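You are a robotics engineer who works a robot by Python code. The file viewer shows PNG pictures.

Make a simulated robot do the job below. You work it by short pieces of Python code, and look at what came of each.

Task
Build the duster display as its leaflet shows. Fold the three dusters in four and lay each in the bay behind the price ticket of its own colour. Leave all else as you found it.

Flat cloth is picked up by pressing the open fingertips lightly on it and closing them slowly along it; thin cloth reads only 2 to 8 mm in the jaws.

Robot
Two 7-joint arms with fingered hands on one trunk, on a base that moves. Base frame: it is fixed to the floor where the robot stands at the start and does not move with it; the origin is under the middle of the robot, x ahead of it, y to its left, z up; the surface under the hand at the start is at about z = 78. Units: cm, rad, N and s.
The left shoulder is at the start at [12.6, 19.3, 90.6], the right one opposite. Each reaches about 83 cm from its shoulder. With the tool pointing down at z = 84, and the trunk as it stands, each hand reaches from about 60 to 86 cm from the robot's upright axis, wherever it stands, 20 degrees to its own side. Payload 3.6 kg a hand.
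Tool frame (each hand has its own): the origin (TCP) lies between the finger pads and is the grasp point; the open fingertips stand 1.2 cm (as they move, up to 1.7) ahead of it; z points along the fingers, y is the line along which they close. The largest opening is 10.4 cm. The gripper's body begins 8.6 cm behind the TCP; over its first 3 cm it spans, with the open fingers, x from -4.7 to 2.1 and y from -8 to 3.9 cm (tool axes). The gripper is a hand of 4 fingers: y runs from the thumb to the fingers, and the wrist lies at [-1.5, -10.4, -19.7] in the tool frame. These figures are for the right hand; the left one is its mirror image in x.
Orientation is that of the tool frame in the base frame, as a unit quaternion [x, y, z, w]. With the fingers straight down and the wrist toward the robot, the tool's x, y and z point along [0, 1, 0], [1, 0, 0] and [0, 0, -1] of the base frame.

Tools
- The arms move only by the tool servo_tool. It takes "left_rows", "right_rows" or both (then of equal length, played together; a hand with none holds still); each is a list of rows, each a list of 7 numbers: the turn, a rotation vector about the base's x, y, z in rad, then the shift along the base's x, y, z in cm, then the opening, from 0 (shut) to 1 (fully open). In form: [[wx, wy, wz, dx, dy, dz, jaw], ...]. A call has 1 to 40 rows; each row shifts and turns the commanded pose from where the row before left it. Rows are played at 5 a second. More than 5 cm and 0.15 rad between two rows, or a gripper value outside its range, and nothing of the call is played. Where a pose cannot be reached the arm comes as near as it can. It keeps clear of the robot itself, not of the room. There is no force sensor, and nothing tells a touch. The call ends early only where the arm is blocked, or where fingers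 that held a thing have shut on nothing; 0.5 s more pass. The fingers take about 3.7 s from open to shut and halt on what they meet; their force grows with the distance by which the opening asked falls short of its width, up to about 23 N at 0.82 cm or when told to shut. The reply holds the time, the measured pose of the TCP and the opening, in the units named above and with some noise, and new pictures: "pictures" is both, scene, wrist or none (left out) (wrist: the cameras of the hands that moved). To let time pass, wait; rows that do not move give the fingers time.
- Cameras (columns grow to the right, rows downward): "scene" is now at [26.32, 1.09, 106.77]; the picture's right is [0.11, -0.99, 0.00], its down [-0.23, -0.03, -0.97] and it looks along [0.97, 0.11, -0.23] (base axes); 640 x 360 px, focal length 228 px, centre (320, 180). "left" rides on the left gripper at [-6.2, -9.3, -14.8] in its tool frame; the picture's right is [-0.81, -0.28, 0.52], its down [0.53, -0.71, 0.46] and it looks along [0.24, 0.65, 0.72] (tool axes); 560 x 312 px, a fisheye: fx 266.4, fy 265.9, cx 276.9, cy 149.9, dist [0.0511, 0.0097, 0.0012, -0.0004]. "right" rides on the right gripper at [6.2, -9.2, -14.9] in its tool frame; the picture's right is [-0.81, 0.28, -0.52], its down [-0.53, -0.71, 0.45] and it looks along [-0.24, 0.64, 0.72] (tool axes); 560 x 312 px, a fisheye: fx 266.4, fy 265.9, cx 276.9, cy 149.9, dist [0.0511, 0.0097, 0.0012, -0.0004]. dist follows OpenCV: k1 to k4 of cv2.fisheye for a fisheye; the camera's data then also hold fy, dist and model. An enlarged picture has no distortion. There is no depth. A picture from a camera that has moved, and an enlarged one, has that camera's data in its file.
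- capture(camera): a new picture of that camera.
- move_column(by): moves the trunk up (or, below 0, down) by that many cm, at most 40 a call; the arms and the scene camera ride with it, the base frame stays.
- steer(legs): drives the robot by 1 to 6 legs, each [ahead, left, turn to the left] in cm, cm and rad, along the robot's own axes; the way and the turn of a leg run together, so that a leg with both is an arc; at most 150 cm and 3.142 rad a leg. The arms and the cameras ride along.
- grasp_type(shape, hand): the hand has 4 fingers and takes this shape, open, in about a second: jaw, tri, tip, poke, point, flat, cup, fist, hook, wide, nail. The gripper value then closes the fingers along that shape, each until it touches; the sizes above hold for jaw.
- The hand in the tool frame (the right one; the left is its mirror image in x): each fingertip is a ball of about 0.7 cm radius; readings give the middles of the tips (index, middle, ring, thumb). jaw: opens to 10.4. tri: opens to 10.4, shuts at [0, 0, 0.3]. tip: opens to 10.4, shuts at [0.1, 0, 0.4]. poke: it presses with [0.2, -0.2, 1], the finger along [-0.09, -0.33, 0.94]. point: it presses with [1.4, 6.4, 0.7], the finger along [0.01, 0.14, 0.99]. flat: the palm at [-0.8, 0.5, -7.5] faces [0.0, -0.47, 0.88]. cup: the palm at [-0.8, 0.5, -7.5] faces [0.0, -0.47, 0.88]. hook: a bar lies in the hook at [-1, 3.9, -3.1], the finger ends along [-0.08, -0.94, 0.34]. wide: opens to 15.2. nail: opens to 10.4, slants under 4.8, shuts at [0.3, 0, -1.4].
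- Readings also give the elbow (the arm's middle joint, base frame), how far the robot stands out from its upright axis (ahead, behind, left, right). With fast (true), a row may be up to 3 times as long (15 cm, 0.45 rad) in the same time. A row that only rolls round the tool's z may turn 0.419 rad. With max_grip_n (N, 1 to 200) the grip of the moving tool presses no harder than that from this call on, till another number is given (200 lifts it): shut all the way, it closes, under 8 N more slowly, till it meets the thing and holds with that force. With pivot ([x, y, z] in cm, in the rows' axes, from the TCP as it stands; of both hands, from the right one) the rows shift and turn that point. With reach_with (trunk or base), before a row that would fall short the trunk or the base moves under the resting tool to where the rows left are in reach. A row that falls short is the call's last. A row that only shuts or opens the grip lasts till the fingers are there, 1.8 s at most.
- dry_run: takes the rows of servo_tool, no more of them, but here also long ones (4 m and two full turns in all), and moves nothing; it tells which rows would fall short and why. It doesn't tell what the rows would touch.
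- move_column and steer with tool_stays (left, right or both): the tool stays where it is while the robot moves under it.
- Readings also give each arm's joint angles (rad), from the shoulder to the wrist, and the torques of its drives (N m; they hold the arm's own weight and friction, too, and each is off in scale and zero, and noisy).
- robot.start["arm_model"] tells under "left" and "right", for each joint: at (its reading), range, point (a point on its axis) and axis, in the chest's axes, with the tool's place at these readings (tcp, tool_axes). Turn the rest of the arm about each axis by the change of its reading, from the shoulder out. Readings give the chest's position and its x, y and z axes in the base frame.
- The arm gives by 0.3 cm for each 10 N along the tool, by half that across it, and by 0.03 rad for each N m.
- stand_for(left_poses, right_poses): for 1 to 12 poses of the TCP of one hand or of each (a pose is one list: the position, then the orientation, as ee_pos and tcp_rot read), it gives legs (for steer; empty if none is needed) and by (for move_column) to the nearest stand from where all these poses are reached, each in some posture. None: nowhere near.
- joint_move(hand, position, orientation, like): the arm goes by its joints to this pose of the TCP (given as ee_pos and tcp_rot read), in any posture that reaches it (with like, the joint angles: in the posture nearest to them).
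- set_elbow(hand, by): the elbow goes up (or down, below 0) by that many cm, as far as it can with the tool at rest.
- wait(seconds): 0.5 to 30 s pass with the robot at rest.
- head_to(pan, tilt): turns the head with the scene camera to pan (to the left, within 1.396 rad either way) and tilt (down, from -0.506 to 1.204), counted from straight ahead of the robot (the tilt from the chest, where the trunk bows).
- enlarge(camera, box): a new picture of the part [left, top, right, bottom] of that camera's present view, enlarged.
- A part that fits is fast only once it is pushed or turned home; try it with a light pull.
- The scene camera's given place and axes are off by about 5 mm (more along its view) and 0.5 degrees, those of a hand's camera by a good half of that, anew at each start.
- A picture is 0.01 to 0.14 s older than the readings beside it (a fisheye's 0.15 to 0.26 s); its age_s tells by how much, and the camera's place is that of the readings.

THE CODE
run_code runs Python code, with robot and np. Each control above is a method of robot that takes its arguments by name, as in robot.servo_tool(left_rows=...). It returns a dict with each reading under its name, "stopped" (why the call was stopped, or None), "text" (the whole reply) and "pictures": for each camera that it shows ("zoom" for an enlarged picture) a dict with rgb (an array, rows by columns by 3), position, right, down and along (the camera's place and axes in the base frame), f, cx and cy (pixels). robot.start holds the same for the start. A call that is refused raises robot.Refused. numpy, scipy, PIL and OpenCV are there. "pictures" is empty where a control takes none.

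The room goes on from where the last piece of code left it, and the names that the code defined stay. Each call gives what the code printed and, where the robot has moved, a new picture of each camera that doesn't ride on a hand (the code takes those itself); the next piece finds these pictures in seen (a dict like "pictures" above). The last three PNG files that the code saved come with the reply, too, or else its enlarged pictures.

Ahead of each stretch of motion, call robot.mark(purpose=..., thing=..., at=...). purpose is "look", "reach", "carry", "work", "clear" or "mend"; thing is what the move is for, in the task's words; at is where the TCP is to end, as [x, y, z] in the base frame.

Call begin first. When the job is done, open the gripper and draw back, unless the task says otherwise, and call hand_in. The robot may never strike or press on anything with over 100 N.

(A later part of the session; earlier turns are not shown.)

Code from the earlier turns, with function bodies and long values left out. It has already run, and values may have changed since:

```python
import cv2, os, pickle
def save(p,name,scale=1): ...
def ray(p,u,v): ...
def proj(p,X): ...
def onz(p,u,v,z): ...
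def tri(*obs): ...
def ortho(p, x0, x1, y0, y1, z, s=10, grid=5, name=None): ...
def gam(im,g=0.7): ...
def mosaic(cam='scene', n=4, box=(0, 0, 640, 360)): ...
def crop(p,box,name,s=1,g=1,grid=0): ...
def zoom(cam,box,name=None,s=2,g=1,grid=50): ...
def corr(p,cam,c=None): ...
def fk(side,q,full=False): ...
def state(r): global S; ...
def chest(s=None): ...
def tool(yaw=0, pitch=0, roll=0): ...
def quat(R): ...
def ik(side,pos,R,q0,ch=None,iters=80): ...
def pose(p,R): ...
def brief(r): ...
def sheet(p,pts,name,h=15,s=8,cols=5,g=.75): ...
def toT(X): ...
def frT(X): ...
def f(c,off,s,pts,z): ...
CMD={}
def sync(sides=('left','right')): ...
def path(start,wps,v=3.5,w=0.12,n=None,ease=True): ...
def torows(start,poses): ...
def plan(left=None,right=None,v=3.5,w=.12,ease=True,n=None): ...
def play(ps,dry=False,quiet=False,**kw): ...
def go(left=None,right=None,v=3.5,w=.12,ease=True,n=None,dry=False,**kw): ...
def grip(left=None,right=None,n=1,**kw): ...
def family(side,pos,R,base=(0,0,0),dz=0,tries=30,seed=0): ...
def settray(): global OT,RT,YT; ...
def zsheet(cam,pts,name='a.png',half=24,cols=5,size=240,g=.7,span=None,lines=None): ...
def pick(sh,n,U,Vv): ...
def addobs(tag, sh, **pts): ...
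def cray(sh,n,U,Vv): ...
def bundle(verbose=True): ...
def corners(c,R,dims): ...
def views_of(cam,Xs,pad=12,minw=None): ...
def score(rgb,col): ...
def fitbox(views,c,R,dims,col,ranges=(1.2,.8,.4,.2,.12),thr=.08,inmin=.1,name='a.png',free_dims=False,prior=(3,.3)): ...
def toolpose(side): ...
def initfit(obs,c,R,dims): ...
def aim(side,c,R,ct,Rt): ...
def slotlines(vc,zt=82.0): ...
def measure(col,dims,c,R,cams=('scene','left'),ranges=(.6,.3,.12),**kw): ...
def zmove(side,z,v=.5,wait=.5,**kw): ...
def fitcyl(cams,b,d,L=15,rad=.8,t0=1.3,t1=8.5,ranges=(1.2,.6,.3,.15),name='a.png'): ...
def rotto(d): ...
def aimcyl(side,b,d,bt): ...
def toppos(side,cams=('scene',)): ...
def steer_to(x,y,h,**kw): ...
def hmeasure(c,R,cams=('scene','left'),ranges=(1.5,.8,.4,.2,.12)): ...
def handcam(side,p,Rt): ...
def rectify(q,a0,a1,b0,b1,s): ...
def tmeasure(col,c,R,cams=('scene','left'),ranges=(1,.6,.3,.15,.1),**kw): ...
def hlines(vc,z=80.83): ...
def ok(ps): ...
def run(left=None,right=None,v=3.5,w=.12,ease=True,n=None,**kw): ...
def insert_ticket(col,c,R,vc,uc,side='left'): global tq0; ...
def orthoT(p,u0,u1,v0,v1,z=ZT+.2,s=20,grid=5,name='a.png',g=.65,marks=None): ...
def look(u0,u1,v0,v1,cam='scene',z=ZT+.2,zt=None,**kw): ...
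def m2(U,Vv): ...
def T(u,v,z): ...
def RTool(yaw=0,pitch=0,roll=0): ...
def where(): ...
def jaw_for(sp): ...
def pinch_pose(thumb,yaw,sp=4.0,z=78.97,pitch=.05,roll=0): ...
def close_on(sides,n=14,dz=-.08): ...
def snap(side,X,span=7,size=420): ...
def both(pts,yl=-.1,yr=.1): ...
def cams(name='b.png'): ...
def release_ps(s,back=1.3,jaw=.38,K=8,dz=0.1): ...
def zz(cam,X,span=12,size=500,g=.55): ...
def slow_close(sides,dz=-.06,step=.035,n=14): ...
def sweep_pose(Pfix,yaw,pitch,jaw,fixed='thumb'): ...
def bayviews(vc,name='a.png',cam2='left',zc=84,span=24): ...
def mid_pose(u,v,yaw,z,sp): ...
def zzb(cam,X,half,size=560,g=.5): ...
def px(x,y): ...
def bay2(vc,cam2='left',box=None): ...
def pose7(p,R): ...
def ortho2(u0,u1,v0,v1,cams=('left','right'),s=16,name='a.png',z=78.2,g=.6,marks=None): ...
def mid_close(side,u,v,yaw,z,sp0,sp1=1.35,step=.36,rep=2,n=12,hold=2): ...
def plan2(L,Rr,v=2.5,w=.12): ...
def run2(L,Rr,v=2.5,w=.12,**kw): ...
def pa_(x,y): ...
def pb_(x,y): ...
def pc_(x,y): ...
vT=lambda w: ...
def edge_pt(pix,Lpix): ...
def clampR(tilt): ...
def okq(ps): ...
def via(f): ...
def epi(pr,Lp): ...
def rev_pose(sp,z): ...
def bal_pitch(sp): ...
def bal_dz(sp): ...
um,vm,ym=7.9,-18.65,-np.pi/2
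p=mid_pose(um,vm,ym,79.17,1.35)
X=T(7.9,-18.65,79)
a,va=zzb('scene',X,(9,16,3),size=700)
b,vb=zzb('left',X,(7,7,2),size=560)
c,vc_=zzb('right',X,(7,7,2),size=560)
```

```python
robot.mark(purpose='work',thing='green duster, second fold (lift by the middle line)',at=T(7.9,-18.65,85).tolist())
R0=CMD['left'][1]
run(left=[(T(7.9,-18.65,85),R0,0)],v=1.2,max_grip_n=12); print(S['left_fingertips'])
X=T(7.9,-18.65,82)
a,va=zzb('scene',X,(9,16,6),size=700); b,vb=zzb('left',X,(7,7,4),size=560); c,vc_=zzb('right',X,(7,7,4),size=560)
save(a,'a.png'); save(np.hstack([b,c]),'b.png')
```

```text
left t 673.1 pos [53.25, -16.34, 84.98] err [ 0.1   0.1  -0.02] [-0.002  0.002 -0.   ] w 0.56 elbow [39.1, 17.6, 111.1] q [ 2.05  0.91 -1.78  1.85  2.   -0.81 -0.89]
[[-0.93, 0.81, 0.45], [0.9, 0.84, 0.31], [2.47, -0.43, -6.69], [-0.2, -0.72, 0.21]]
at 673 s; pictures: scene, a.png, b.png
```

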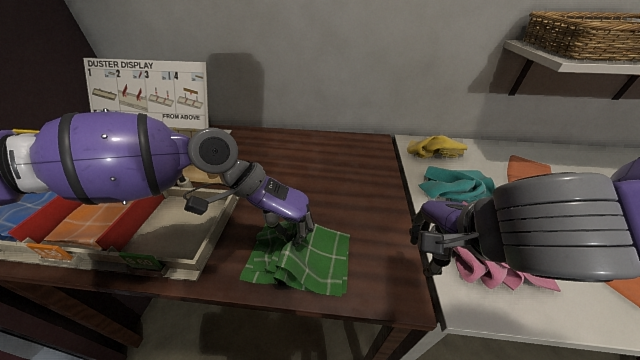

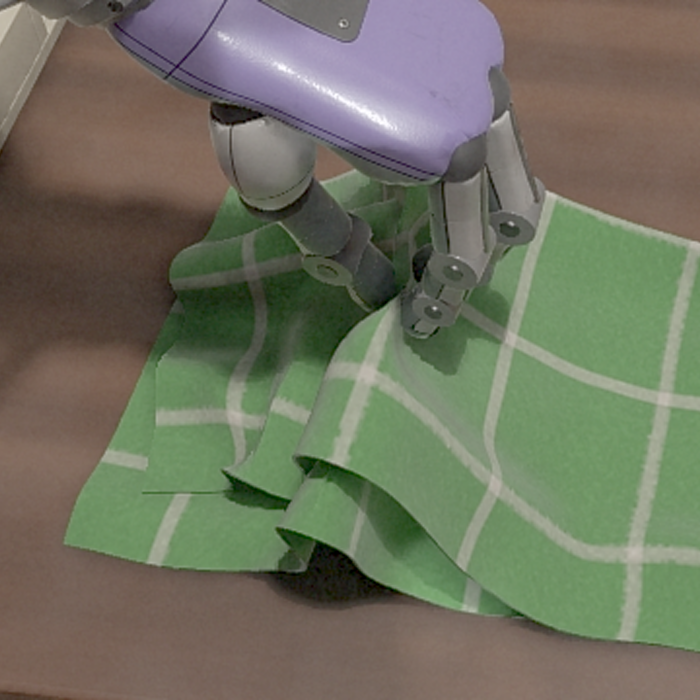

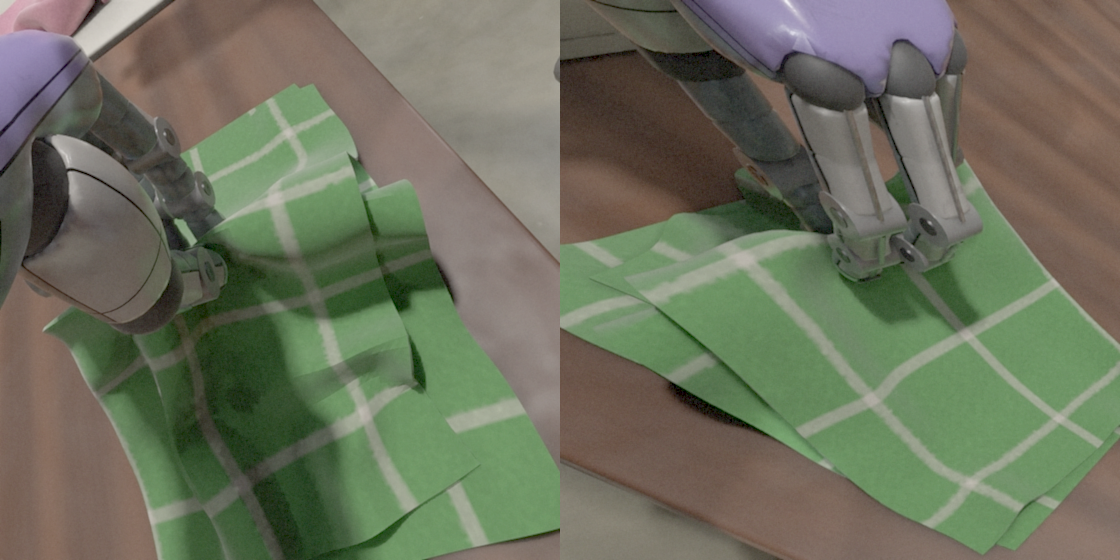

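```python
def sideview(view,u,v0,v1,z0,z1,s=30,g=.55):
    vs=np.arange(v1,v0,-1/s); zs=np.arange(z1,z0,-1/s)
    VV,ZZ=np.meshgrid(vs,zs); P=frT(np.c_[np.full(VV.size,u),VV.ravel(),ZZ.ravel()])
    uv=proj(view,P).astype(np.float32).reshape(*VV.shape,2)
    im=gam(cv2.remap(view['rgb'],uv[...,0],uv[...,1],cv2.INTER_CUBIC),g).copy()
    for v in range(int(np.ceil(v0/2))*2,int(v1)+1,2):
        x=int((v1-v)*s); cv2.line(im,(x,0),(x,im.shape[0]),(200,200,200),1); cv2.putText(im,str(v),(x+2,12),0,.4,(0,255,255),1)
    for z in range(int(np.ceil(z0/2))*2,int(z1)+1,2):
        y=int((z1-z)*s); cv2.line(im,(0,y),(im.shape[1],y),(200,200,200),1); cv2.putText(im,str(z),(2,y-2),0,.4,(0,255,255),1)
    return im
vw=views_of('scene',frT([[8,v,z] for v in(-26,-6) for z in(80,98)]),pad=0)[0]
save(sideview(vw,8.0,-26,-6,80,98),'a.png')
print(toT(vw['position']))
```

```text
[-18.07 -26.93 124.38]
at 673 s; pictures: a.png
```

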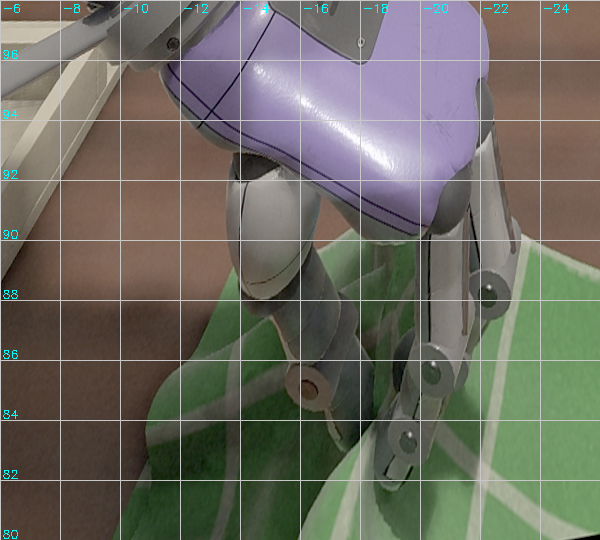

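```python
def layA(dv=0,zh=93.8):
    RR=lambda p:RTool(np.pi/2,p,-.1)
    return [(T(8.5,-18,92),RTool(-np.pi/2,.05),0),(T(9.5,-15,96),RTool(-.9,.03),0),(T(10.3,-11,96),RTool(.3,0,-.03),0),(T(11,-5.6,94.5),RR(-.1),0),
     (T(11.4,2.4,91),RR(-.1),0),(T(11.5,8.4,87.5),RR(-.05),0),(T(11.6,12.9,84.5),RR(0),0),(T(11.6,15.4,82.5),RR(.05),0),(T(11.6,15.6,81),RR(.08),0)]
W=layA()
for k in range(1,len(W)+1):
    ps=plan(left=W[:k],v=3,w=.13); print(k,okq(ps))
print(robot.start['arm_model']['left'])
```

```text
1 (True, '')
2 (True, '')
3 (True, '')
4 (True, '')
5 (True, '')
6 (True, '')
7 (True, '')
8 (True, '')
9 (True, '')
{'at': [2.74209, 1.23028, -1.08018, 2.15094, 1.6633, -1.84551, 0.91647], 'range': [[-1.15192, 2.96706], [-0.40143, 2.56563], [-2.56563, 2.56563], [0.03491, 2.51327], [-2.86234, 2.86234], [-2.00713, 2.00713], [-3.00197, 3.00197]], 'point': [[2.0, 12.46, 0.0], [2.0, 19.26, 0.0], [3.22, 28.08, 2.88], [5.73, 47.81, 12.37], [4.36, 42.61, 20.4], [1.15, 27.66, 32.64], [6.57, 27.66, 31.68]], 'axis': [[0.0, -1.0, 0.0], [-0.9212, 0.0, 0.389], [-0.1299, -0.9426, -0.3077], [0.9853, -0.1574, 0.066], [0.1638, 0.7631, -0.6252], [-0.1388, -0.6096, -0.7804], [-0.9845, -0.0004, 0.1755]], 'slides': [False, False, False, False, False, False, False], 'tcp': [22.23, 26.17, 25.3], 'tool_axes': [[-0.0007, 1.0, -0.0012], [0.7326, 0.0013, 0.6806], [0.6806, -0.0004, -0.7326]]}
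at 673 s; pictures: scene
```

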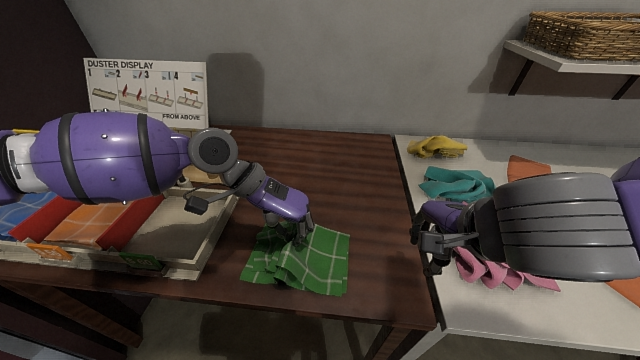

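```python
robot.mark(purpose='work',thing='green duster, second fold (halves hang together)',at=T(8.3,-18.3,95.5).tolist())
run(left=[(T(8.3,-18.3,95.5),RTool(-np.pi/2,.04),0)],v=1.8,max_grip_n=12); print(S['left_fingertips'])
X=T(8.3,-18.3,88)
a,va=zzb('scene',X,(9,10,9),size=700); b,vb=zzb('left',X,(8,5,8),size=560); c,vc_=zzb('right',X,(9,5,9),size=560)
save(a,'a.png'); save(np.hstack([b,c]),'b.png'); cams('c.png')
```

```text
left t 675.2 pos [53.67, -16.07, 95.48] err [ 0.09  0.05 -0.02] [-0.004  0.002  0.002] w 0.64 elbow [38.6, 18.1, 115.2] q [ 2.23  0.93 -1.67  1.87  2.1  -1.01 -0.78]
[[-0.79, 0.7, 0.37], [0.9, 0.84, 0.31], [2.47, -0.43, -6.69], [-0.09, -0.53, 0.04]]
at 677 s; pictures: scene, a.png, b.png, c.png
```

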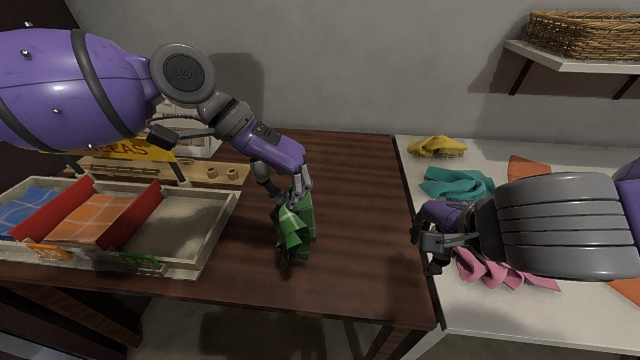

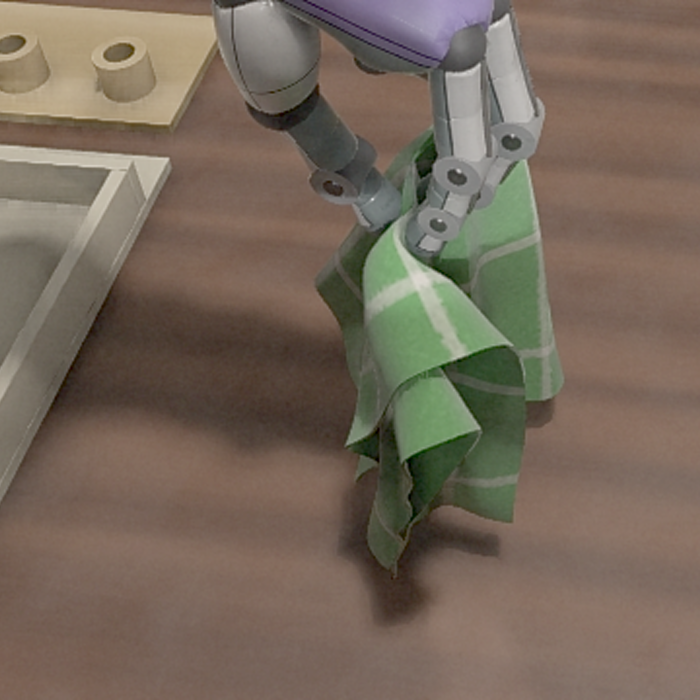

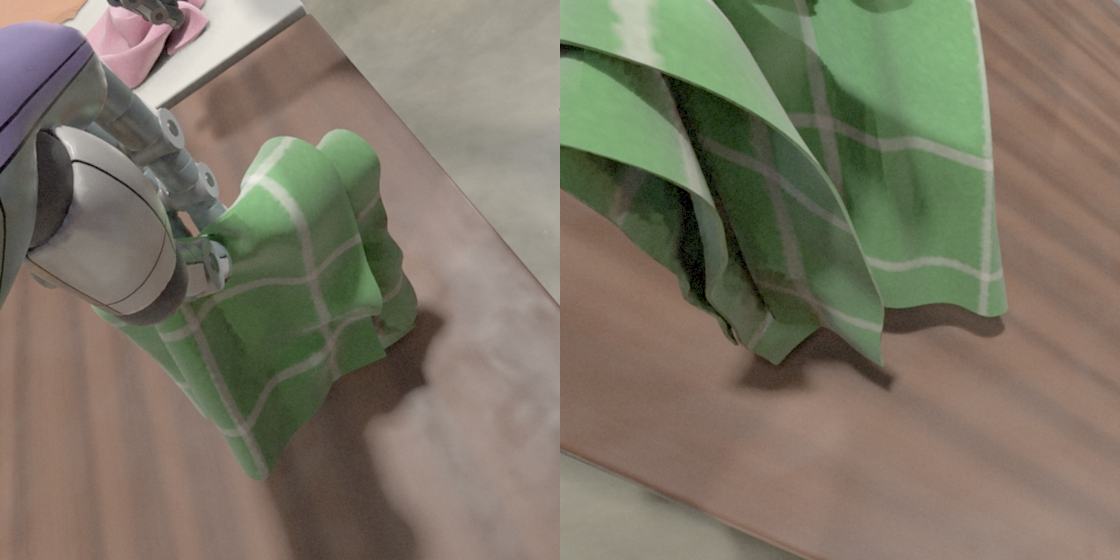

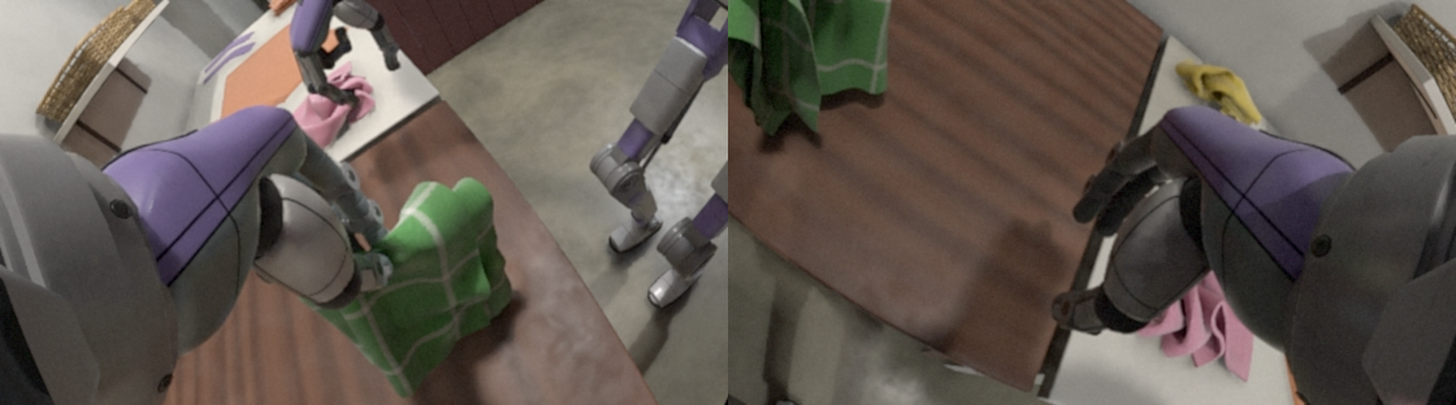

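```python
robot.mark(purpose='carry',thing='green duster to the right bay',at=T(11.7,15.6,81).tolist())
RR=lambda p:RTool(np.pi/2,p,-.06)
run(left=[(T(9.6,-15,96.5),RTool(-.3,0,-.02),0),(T(10.7,-10.5,96.2),RTool(1.1,-.06,-.05),0),(T(11.3,-6,95),RR(-.1),0)],v=2.2,w=.125,max_grip_n=12); print(S['left_fingertips'])
X=T(11.3,-6,88)
a,va=zzb('scene',X,(10,12,9),size=700); b,vb=zzb('left',X,(9,5,8),size=560); c,vc_=zzb('right',X,(10,5,9),size=560)
save(a,'a.png'); save(np.hstack([b,c]),'b.png'); cams('c.png')
```

```text
left t 684.1 pos [57.73, -4.0, 95.01] err [0.11 0.13 0.01] [ 0.005  0.001 -0.005] w 0.62 elbow [41.4, 13.1, 120.9] q [ 2.47  0.72 -1.95  1.91  1.5  -1.84  2.69]
[[-0.78, 0.77, 0.37], [0.9, 0.84, 0.31], [2.47, -0.43, -6.69], [-0.02, -0.6, 0.13]]
at 685 s; pictures: scene, a.png, b.png, c.png
```

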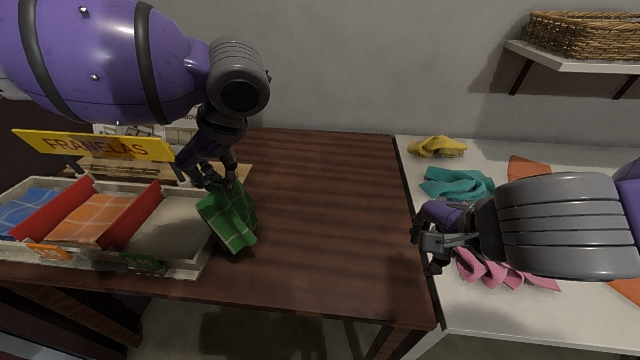

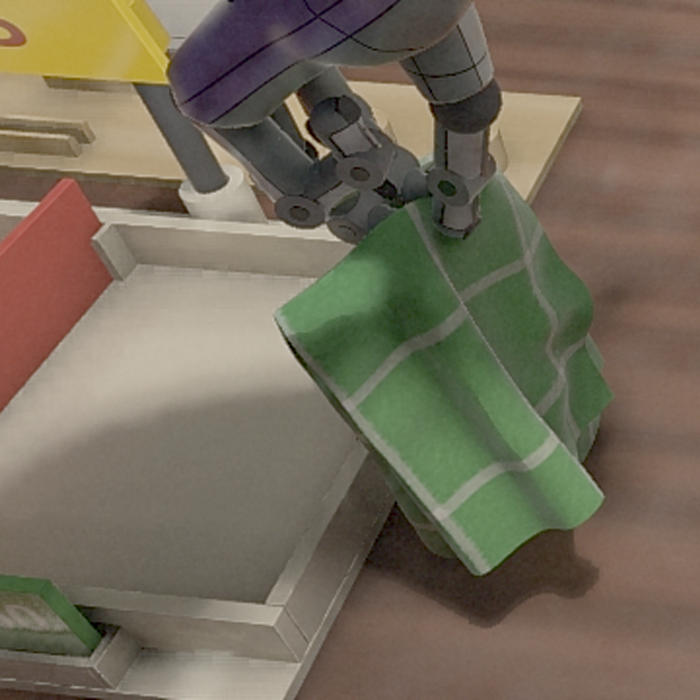

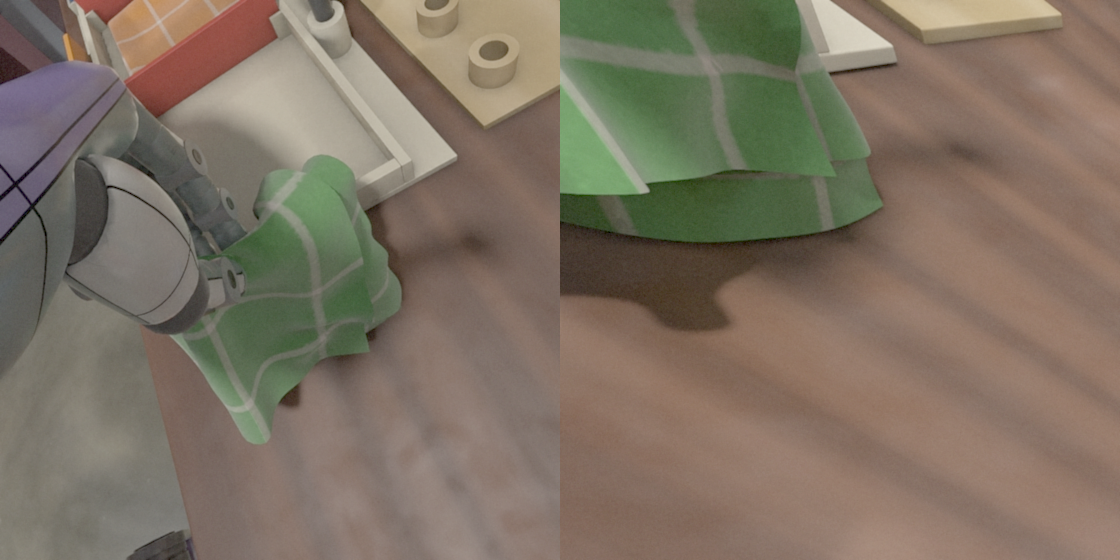

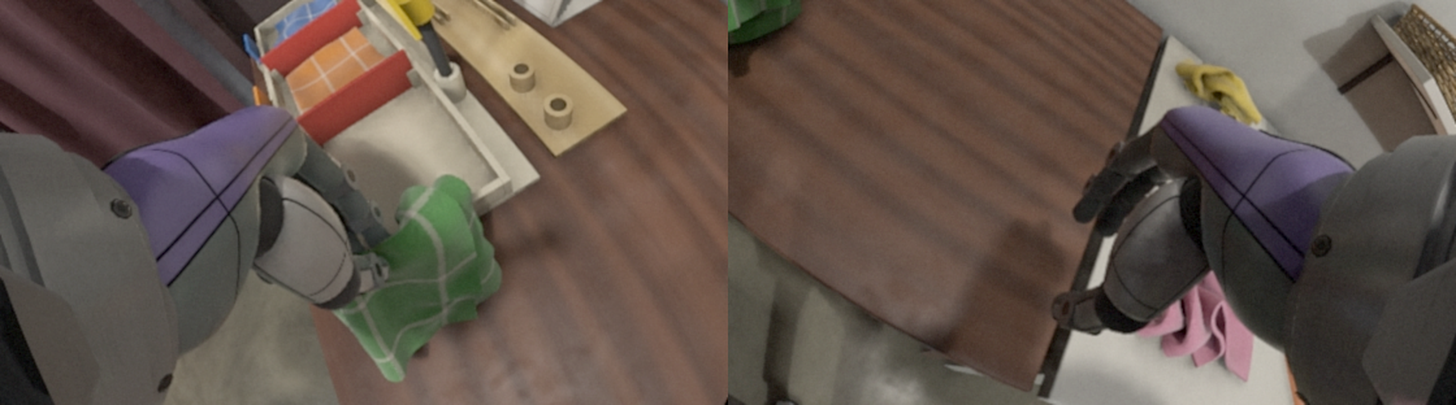

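```python
run(left=[(T(11.5,0,92.6),RR(-.1),0),(T(11.6,5,89.6),RR(-.08),0),(T(11.6,9.5,86.6),RR(-.04),0)],v=1.6,max_grip_n=12); print(S['left_fingertips'])
X=T(11.6,6,84)
a,va=zzb('scene',X,(10,12,5),size=700); b,vb=zzb('left',X,(10,10,3),size=560)
save(a,'a.png'); save(b,'b.png')
im1=orthoT(va,-1,25,-8,22,z=82,s=20,name=None,g=.5); im2=orthoT(vb,-1,25,-8,22,z=82,s=20,name=None); save(np.hstack([im1,im2]),'c.png')
```

```text
left t 688.4 pos [59.36, 11.35, 86.57] err [ 0.11  0.06 -0.03] [ 0.    -0.004 -0.002] w 0.62 elbow [35.8, 20.5, 116.3] q [ 2.39  1.03 -2.14  1.86  1.16 -1.63  2.44]
[[-0.78, 0.77, 0.37], [0.9, 0.84, 0.31], [2.47, -0.43, -6.69], [-0.02, -0.6, 0.13]]
at 689 s; pictures: scene, a.png, b.png, c.png
```

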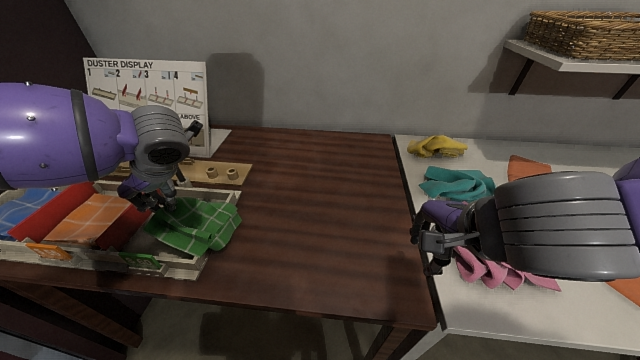

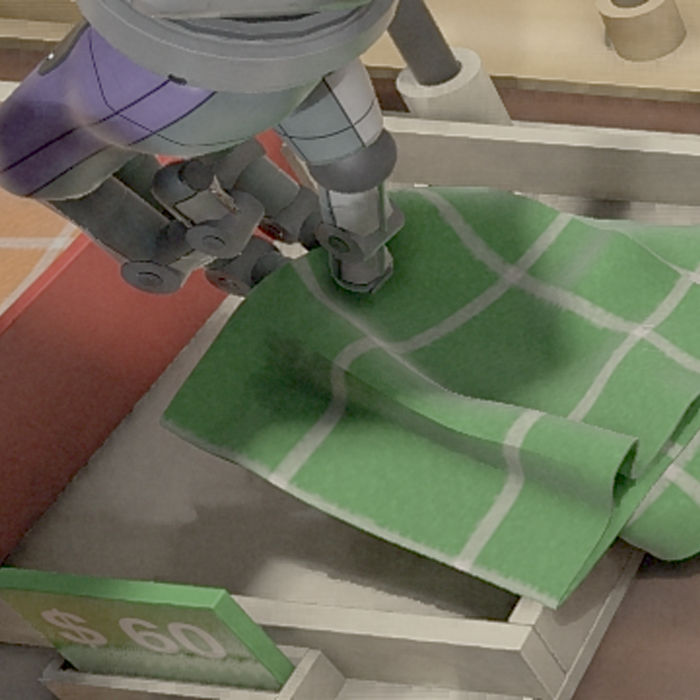

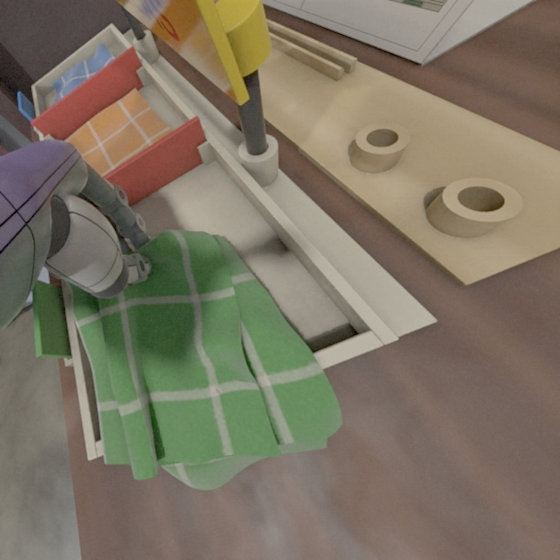

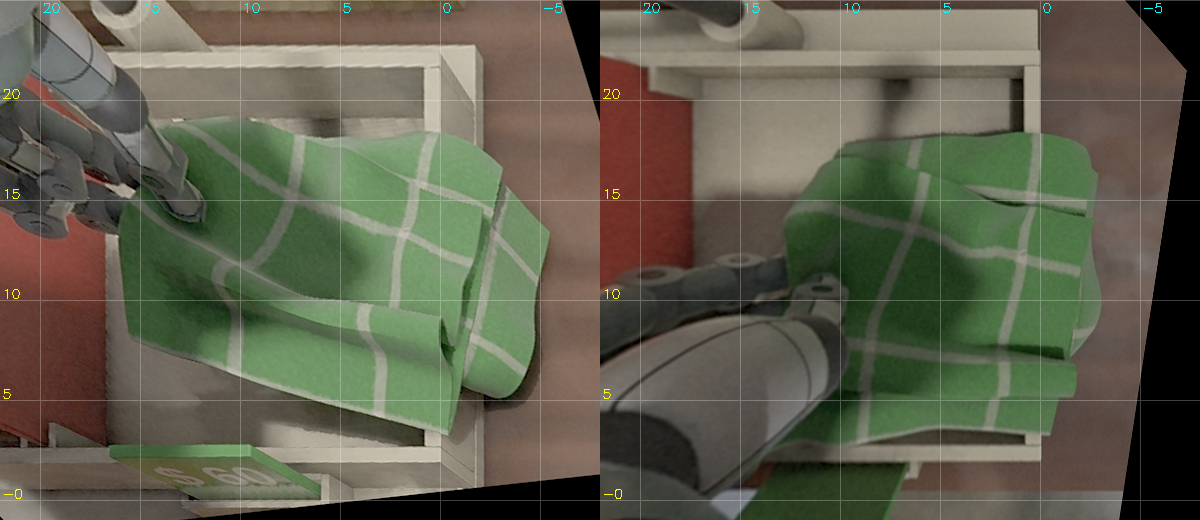

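```python
run(left=[(T(12.2,12.9,84.5),RR(0),0),(T(12.7,15.5,82.8),RR(.04),0)],v=1.4,max_grip_n=12); print(S['left_fingertips'])
X=T(12,9,82)
a,va=zzb('scene',X,(10,12,4),size=700); b,vb=zzb('left',X,(10,11,2),size=560)
save(gam(va['rgb'],.5),'a.png',1.6); save(gam(vb['rgb'],.55),'b.png',1.5)
im1=orthoT(va,-1,25,-5,24,z=81,s=20,name=None,g=.5); im2=orthoT(vb,-1,25,-5,24,z=81,s=20,name=None); save(np.hstack([im1,im2]),'c.png')
```

```text
left t 690.6 pos [60.97, 17.3, 82.82] err [0.11 0.12 0.02] [-0.001 -0.    -0.003] w 0.62 elbow [35.4, 21.1, 114.0] q [ 2.27  1.06 -2.14  1.71  1.02 -1.54  2.34]
[[-0.78, 0.77, 0.37], [0.9, 0.84, 0.31], [2.47, -0.43, -6.69], [-0.02, -0.6, 0.13]]
at 691 s; pictures: scene, a.png, b.png, c.png
```

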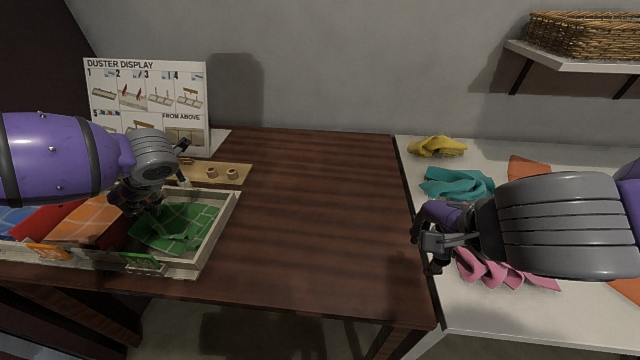

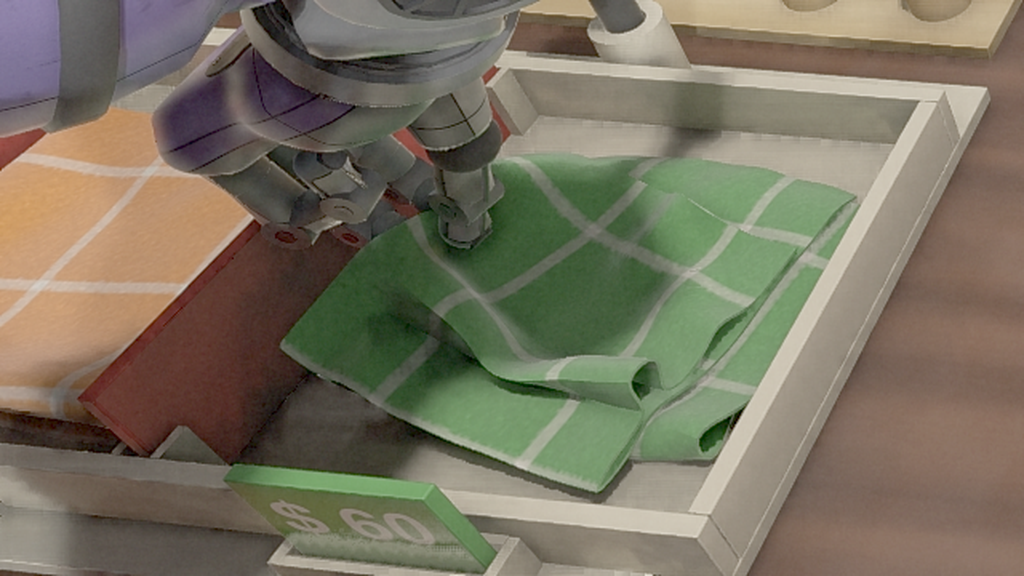

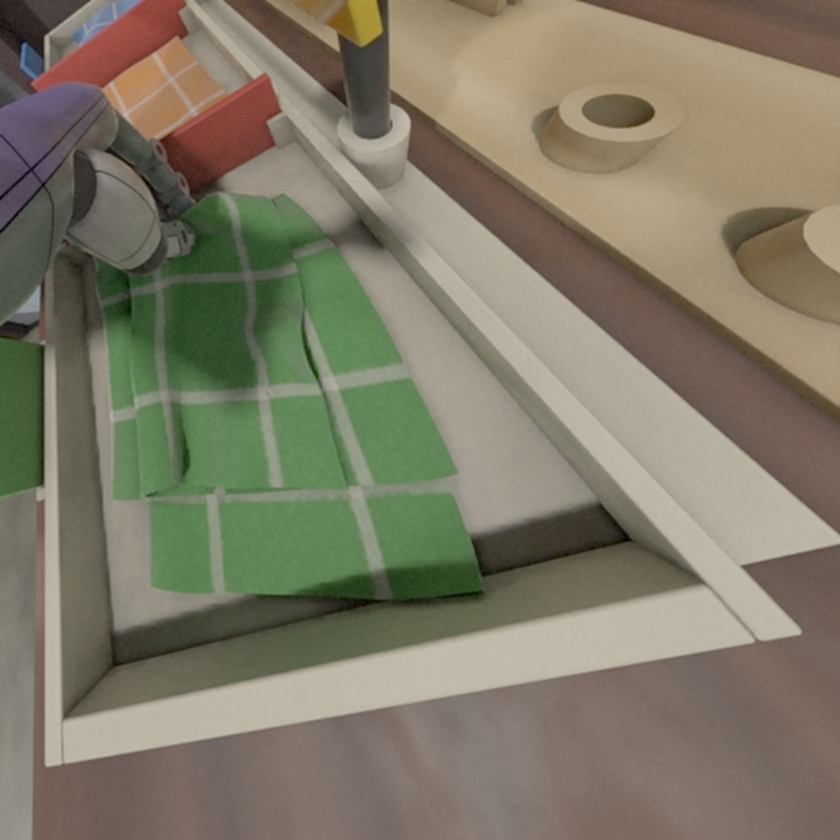

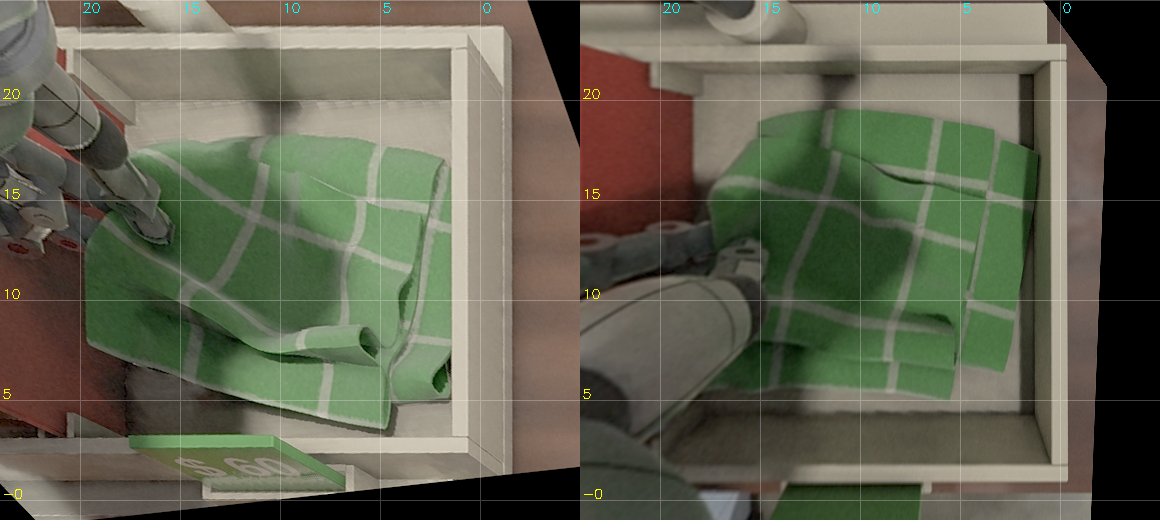

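```python
run(left=[(T(12.8,15.7,81.1),RR(.08),0)],v=1.0,max_grip_n=12)
robot.mark(purpose='clear',thing='green duster',at=T(12,13,88).tolist())
ps=[(T(12.8,15.7-.5*f,81.1+.5*f),RR(.08),.19*f) for f in(.4,.7,1,1,1)]
play({'left':ps},quiet=True)
run(left=[(T(12.8,15.1,84),RR(.07),.19),(T(12.2,13.5,87.5),RR(.04),.22)],v=1.8); print(S['left_fingertips'])
X=T(12,10,81)
a,va=zzb('scene',X,(10,11,3),size=700); b,vb=zzb('left',X,(10,11,2),size=560)
save(gam(va['rgb'],.5),'a.png',1.6); save(gam(vb['rgb'],.55),'b.png',1.5)
im1=orthoT(va,-1,25,-3,24,z=79.8,s=22,name=None,g=.5); im2=orthoT(vb,-1,25,-3,24,z=79.8,s=22,name=None); save(np.hstack([im1,im2]),'c.png')
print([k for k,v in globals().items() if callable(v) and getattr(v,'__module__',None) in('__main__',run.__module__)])
```

```text
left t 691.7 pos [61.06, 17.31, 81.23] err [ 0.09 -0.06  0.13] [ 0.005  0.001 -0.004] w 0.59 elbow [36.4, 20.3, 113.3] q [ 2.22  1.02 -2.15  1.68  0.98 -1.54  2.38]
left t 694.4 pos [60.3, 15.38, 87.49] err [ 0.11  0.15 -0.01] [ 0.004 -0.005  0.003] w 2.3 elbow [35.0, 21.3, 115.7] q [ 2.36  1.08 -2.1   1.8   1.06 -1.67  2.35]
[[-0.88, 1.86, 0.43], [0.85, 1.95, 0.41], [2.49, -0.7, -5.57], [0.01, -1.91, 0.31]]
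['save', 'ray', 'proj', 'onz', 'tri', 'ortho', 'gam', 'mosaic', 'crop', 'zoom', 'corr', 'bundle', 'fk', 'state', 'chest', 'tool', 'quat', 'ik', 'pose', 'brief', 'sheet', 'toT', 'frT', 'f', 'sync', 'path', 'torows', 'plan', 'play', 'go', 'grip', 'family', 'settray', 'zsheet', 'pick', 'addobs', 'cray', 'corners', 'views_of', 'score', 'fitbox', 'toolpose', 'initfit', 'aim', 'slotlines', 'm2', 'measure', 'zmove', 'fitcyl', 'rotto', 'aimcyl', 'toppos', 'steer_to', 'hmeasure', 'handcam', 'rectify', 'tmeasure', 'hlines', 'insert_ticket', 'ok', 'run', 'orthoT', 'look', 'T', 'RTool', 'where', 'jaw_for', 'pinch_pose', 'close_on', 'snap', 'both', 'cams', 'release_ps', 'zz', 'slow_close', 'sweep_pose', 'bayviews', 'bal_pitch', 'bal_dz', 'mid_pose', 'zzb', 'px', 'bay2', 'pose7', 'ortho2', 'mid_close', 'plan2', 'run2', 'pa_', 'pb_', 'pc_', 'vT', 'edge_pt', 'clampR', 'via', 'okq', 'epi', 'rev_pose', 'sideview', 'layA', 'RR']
at 694 s; pictures: scene, a.png, b.png, c.png
```

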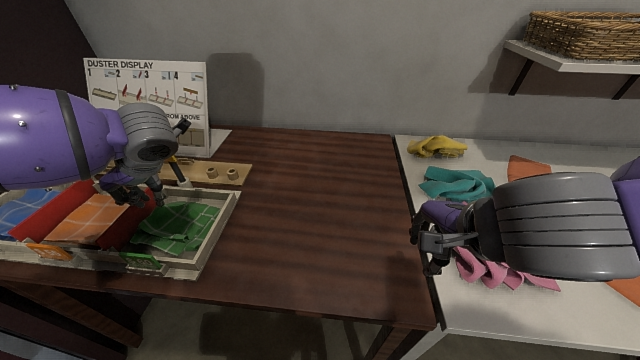

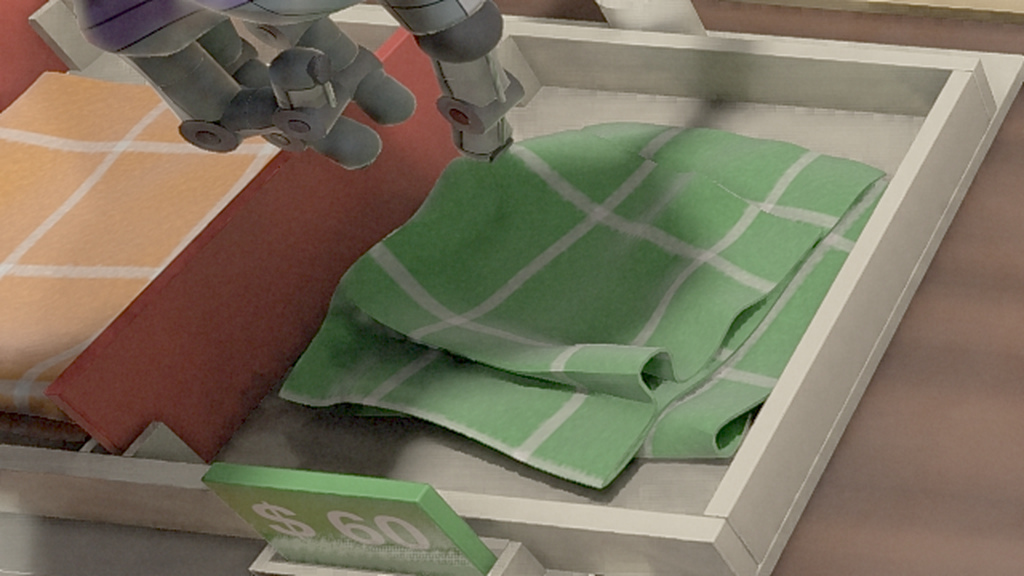

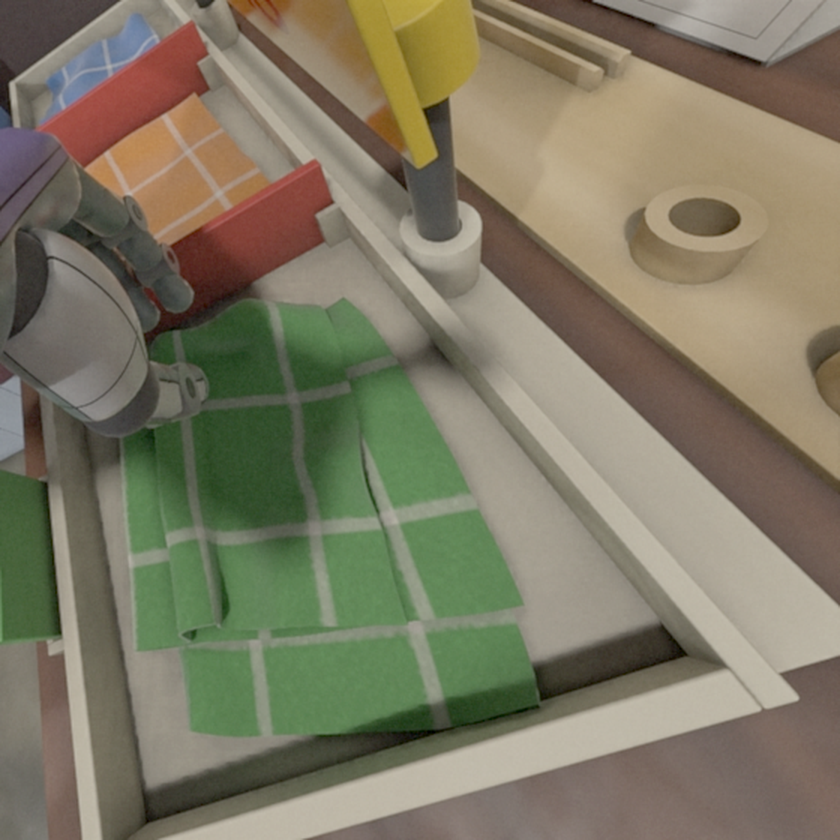

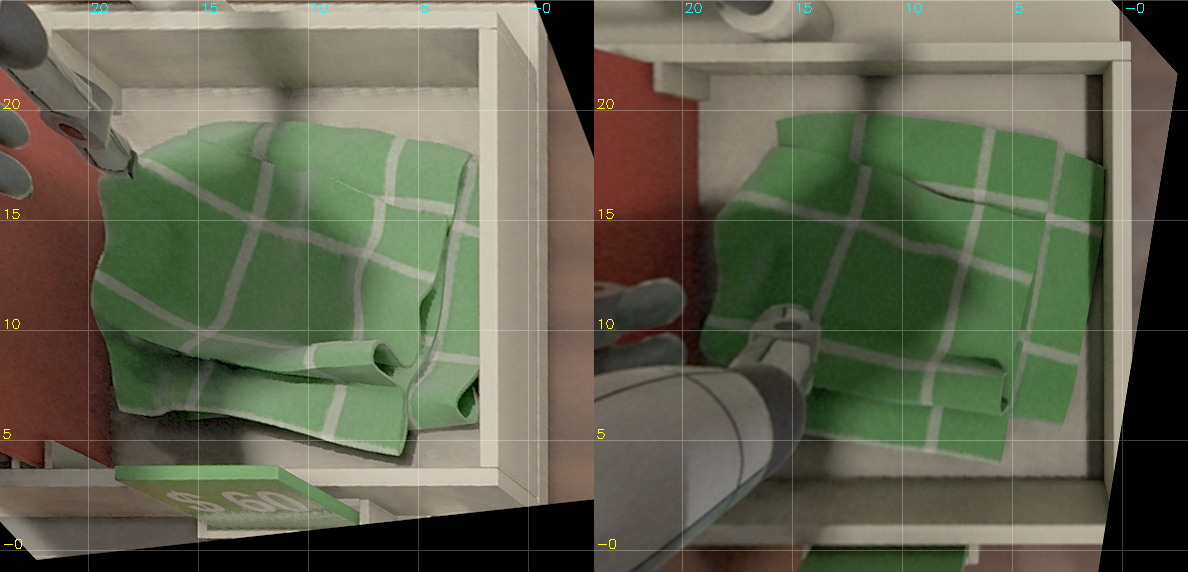

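```python
def tA(pa,pb,sa=1.6,sb=1.5):
    X,e=tri((va,pa[0]/sa,pa[1]/sa),(vb,pb[0]/sb,pb[1]/sb)); return toT(X),e
for n,pa,pb in [('near-right corner top half',(605,488),(137,650)),('top layer corner',(822,229),(404,622)),('2nd corner',(886,174),(524,606)),
  ('pleat top end',(655,348),(205,628)),('stripe x',(699,256),(315,527)),('stripe x2',(598,214),(295,398)),('stripe near edge',(519,459),(131,559)),('stripe on pleat',(565,347),(190,533)),('x left',(457,321),(186,413)),('bottom near',(724,455),(192,733))]:
    print(n,*tA(pa,pb))
```

```text
near-right corner top half [ 4.18  5.54 80.08] [0.01, 0.01]
top layer corner [14.86  3.52 80.15] [0.02, 0.02]
2nd corner [18.55  2.95 79.14] [0.06, 0.06]
pleat top end [ 8.22  5.32 81.93] [0.1, 0.1]
stripe x [13.26  7.21 80.15] [0.14, 0.14]
stripe x2 [14.92 12.3  79.81] [0.08, 0.08]
stripe near edge [ 4.78  8.74 80.21] [0.03, 0.03]
stripe on pleat [ 8.33  8.65 81.31] [0.22, 0.22]
x left [ 9.54 13.95 80.26] [0.13, 0.13]
bottom near [ 5.79  2.6  79.85] [0.05, 0.05]
at 694 s; pictures: none, as the robot has not moved
```

```python
ys=-.18; ds=np.array([np.cos(ys),np.sin(ys)]); th0=np.array([5.55,8.3])
def spread_pose(sp,z,dp=.035):
    c=th0+ds*sp/2; return (T(c[0],c[1],z+bal_dz(sp)),RTool(ys,bal_pitch(sp)+dp*5.9/sp),jaw_for(sp))
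robot.mark(purpose='reach',thing='pleat in the top layer of the green duster',at=spread_pose(5.9,80.35)[0].tolist())
p=spread_pose(5.9,85.8)
run(left=[(T(10,10,87.3),RTool(.5,.04,-.02),.38),p,spread_pose(5.9,82.4)],v=2.5,w=.125,quiet=True)
run(left=[spread_pose(5.9,80.4)],v=.7); print(S['left_fingertips'])
def greenviews(z=79.8):
    global va,vb
    X=T(12,10,81)
    a,va=zzb('scene',X,(10,11,3),size=700); b,vb=zzb('left',X,(10,11,2),size=560)
    save(gam(va['rgb'],.5),'a.png',1.6); save(gam(vb['rgb'],.55),'b.png',1.5)
    im1=orthoT(va,-1,25,-3,24,z=z,s=22,name=None,g=.5); im2=orthoT(vb,-1,25,-3,24,z=z,s=22,name=None); save(np.hstack([im1,im2]),'c.png')
greenviews()
```

```text
left t 700.0 pos [56.08, 9.89, 80.47] err [0.12 0.05 0.07] [-0.002 -0.003 -0.002] w 4.45 elbow [22.5, 27.2, 112.0] q [ 2.22  1.52 -2.15  2.01  0.9  -0.52  0.68]
[[-0.84, 2.95, 0.38], [0.84, 2.82, 0.42], [2.49, -0.7, -5.57], [-0.01, -3.0, 0.29]]
at 700 s; pictures: scene, a.png, b.png, c.png
```

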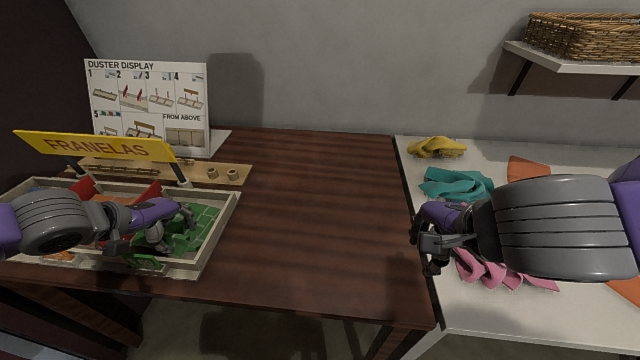

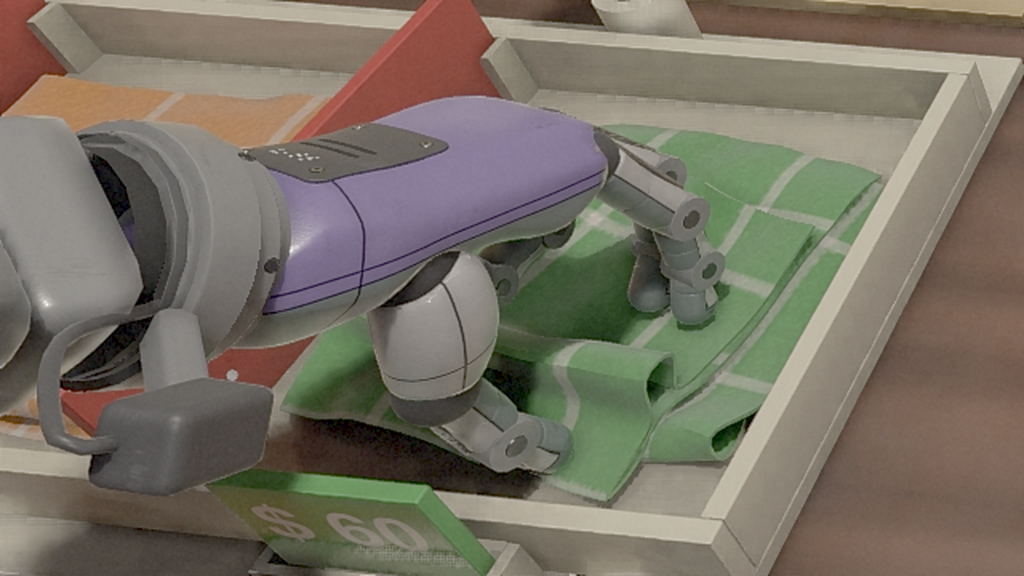

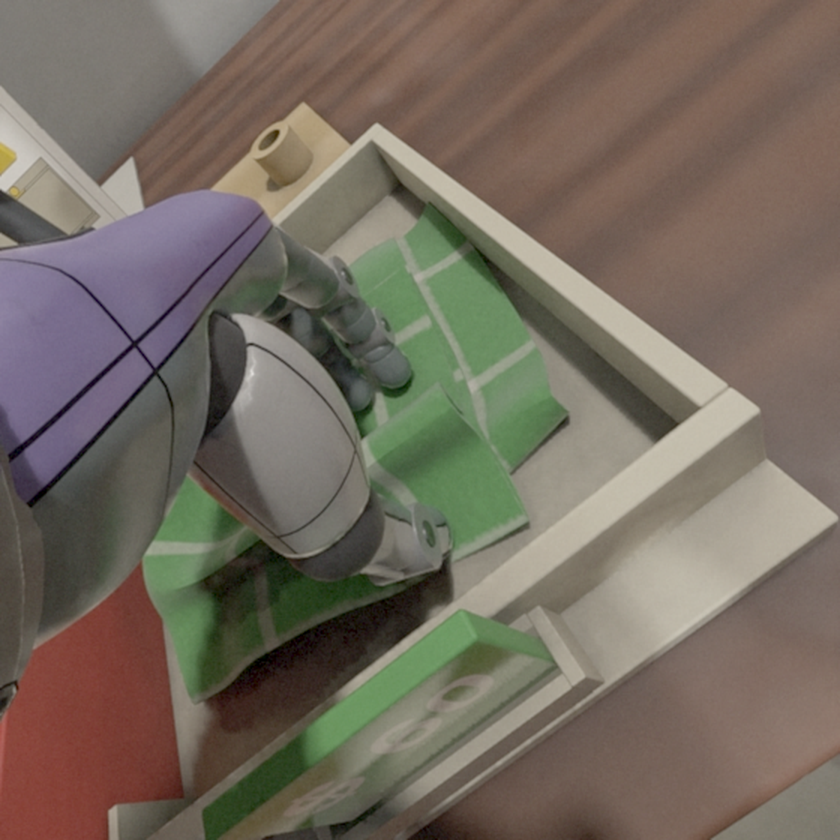

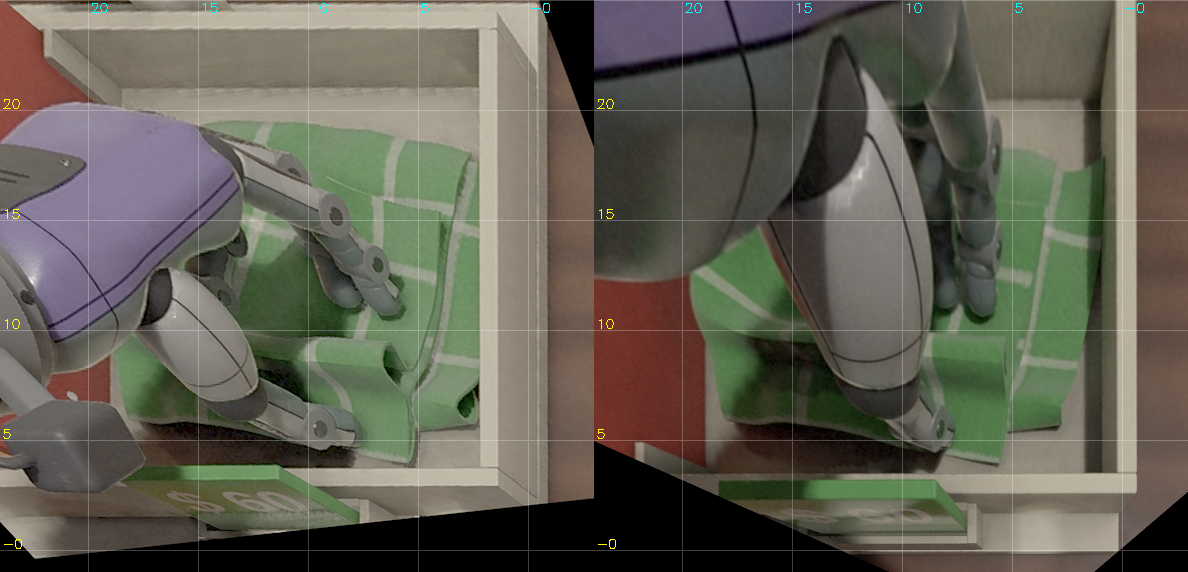

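```python
robot.mark(purpose='work',thing='green duster, smooth the pleat',at=spread_pose(9.2,80.3)[0].tolist())
ps=[spread_pose(5.9,80.28)]
for sp in np.arange(6.27,8.2,.37): ps+=[spread_pose(sp,80.28)]*2
play({'left':ps}); print(sp,S['left_fingertips']); greenviews()
```

```text
left t 703.2 pos [57.23, 9.63, 80.44] err [0.2  0.08 0.16] [ 0.002 -0.004 -0.002] w 6.08 elbow [24.0, 26.8, 112.2] q [ 2.22  1.48 -2.14  1.98  0.94 -0.53  0.67]
8.120000000000001 [[-0.8, 3.8, 0.37], [0.91, 3.79, 0.4], [2.5, -0.76, -5.77], [-0.03, -3.38, 0.32]]
at 704 s; pictures: scene, a.png, b.png, c.png
```

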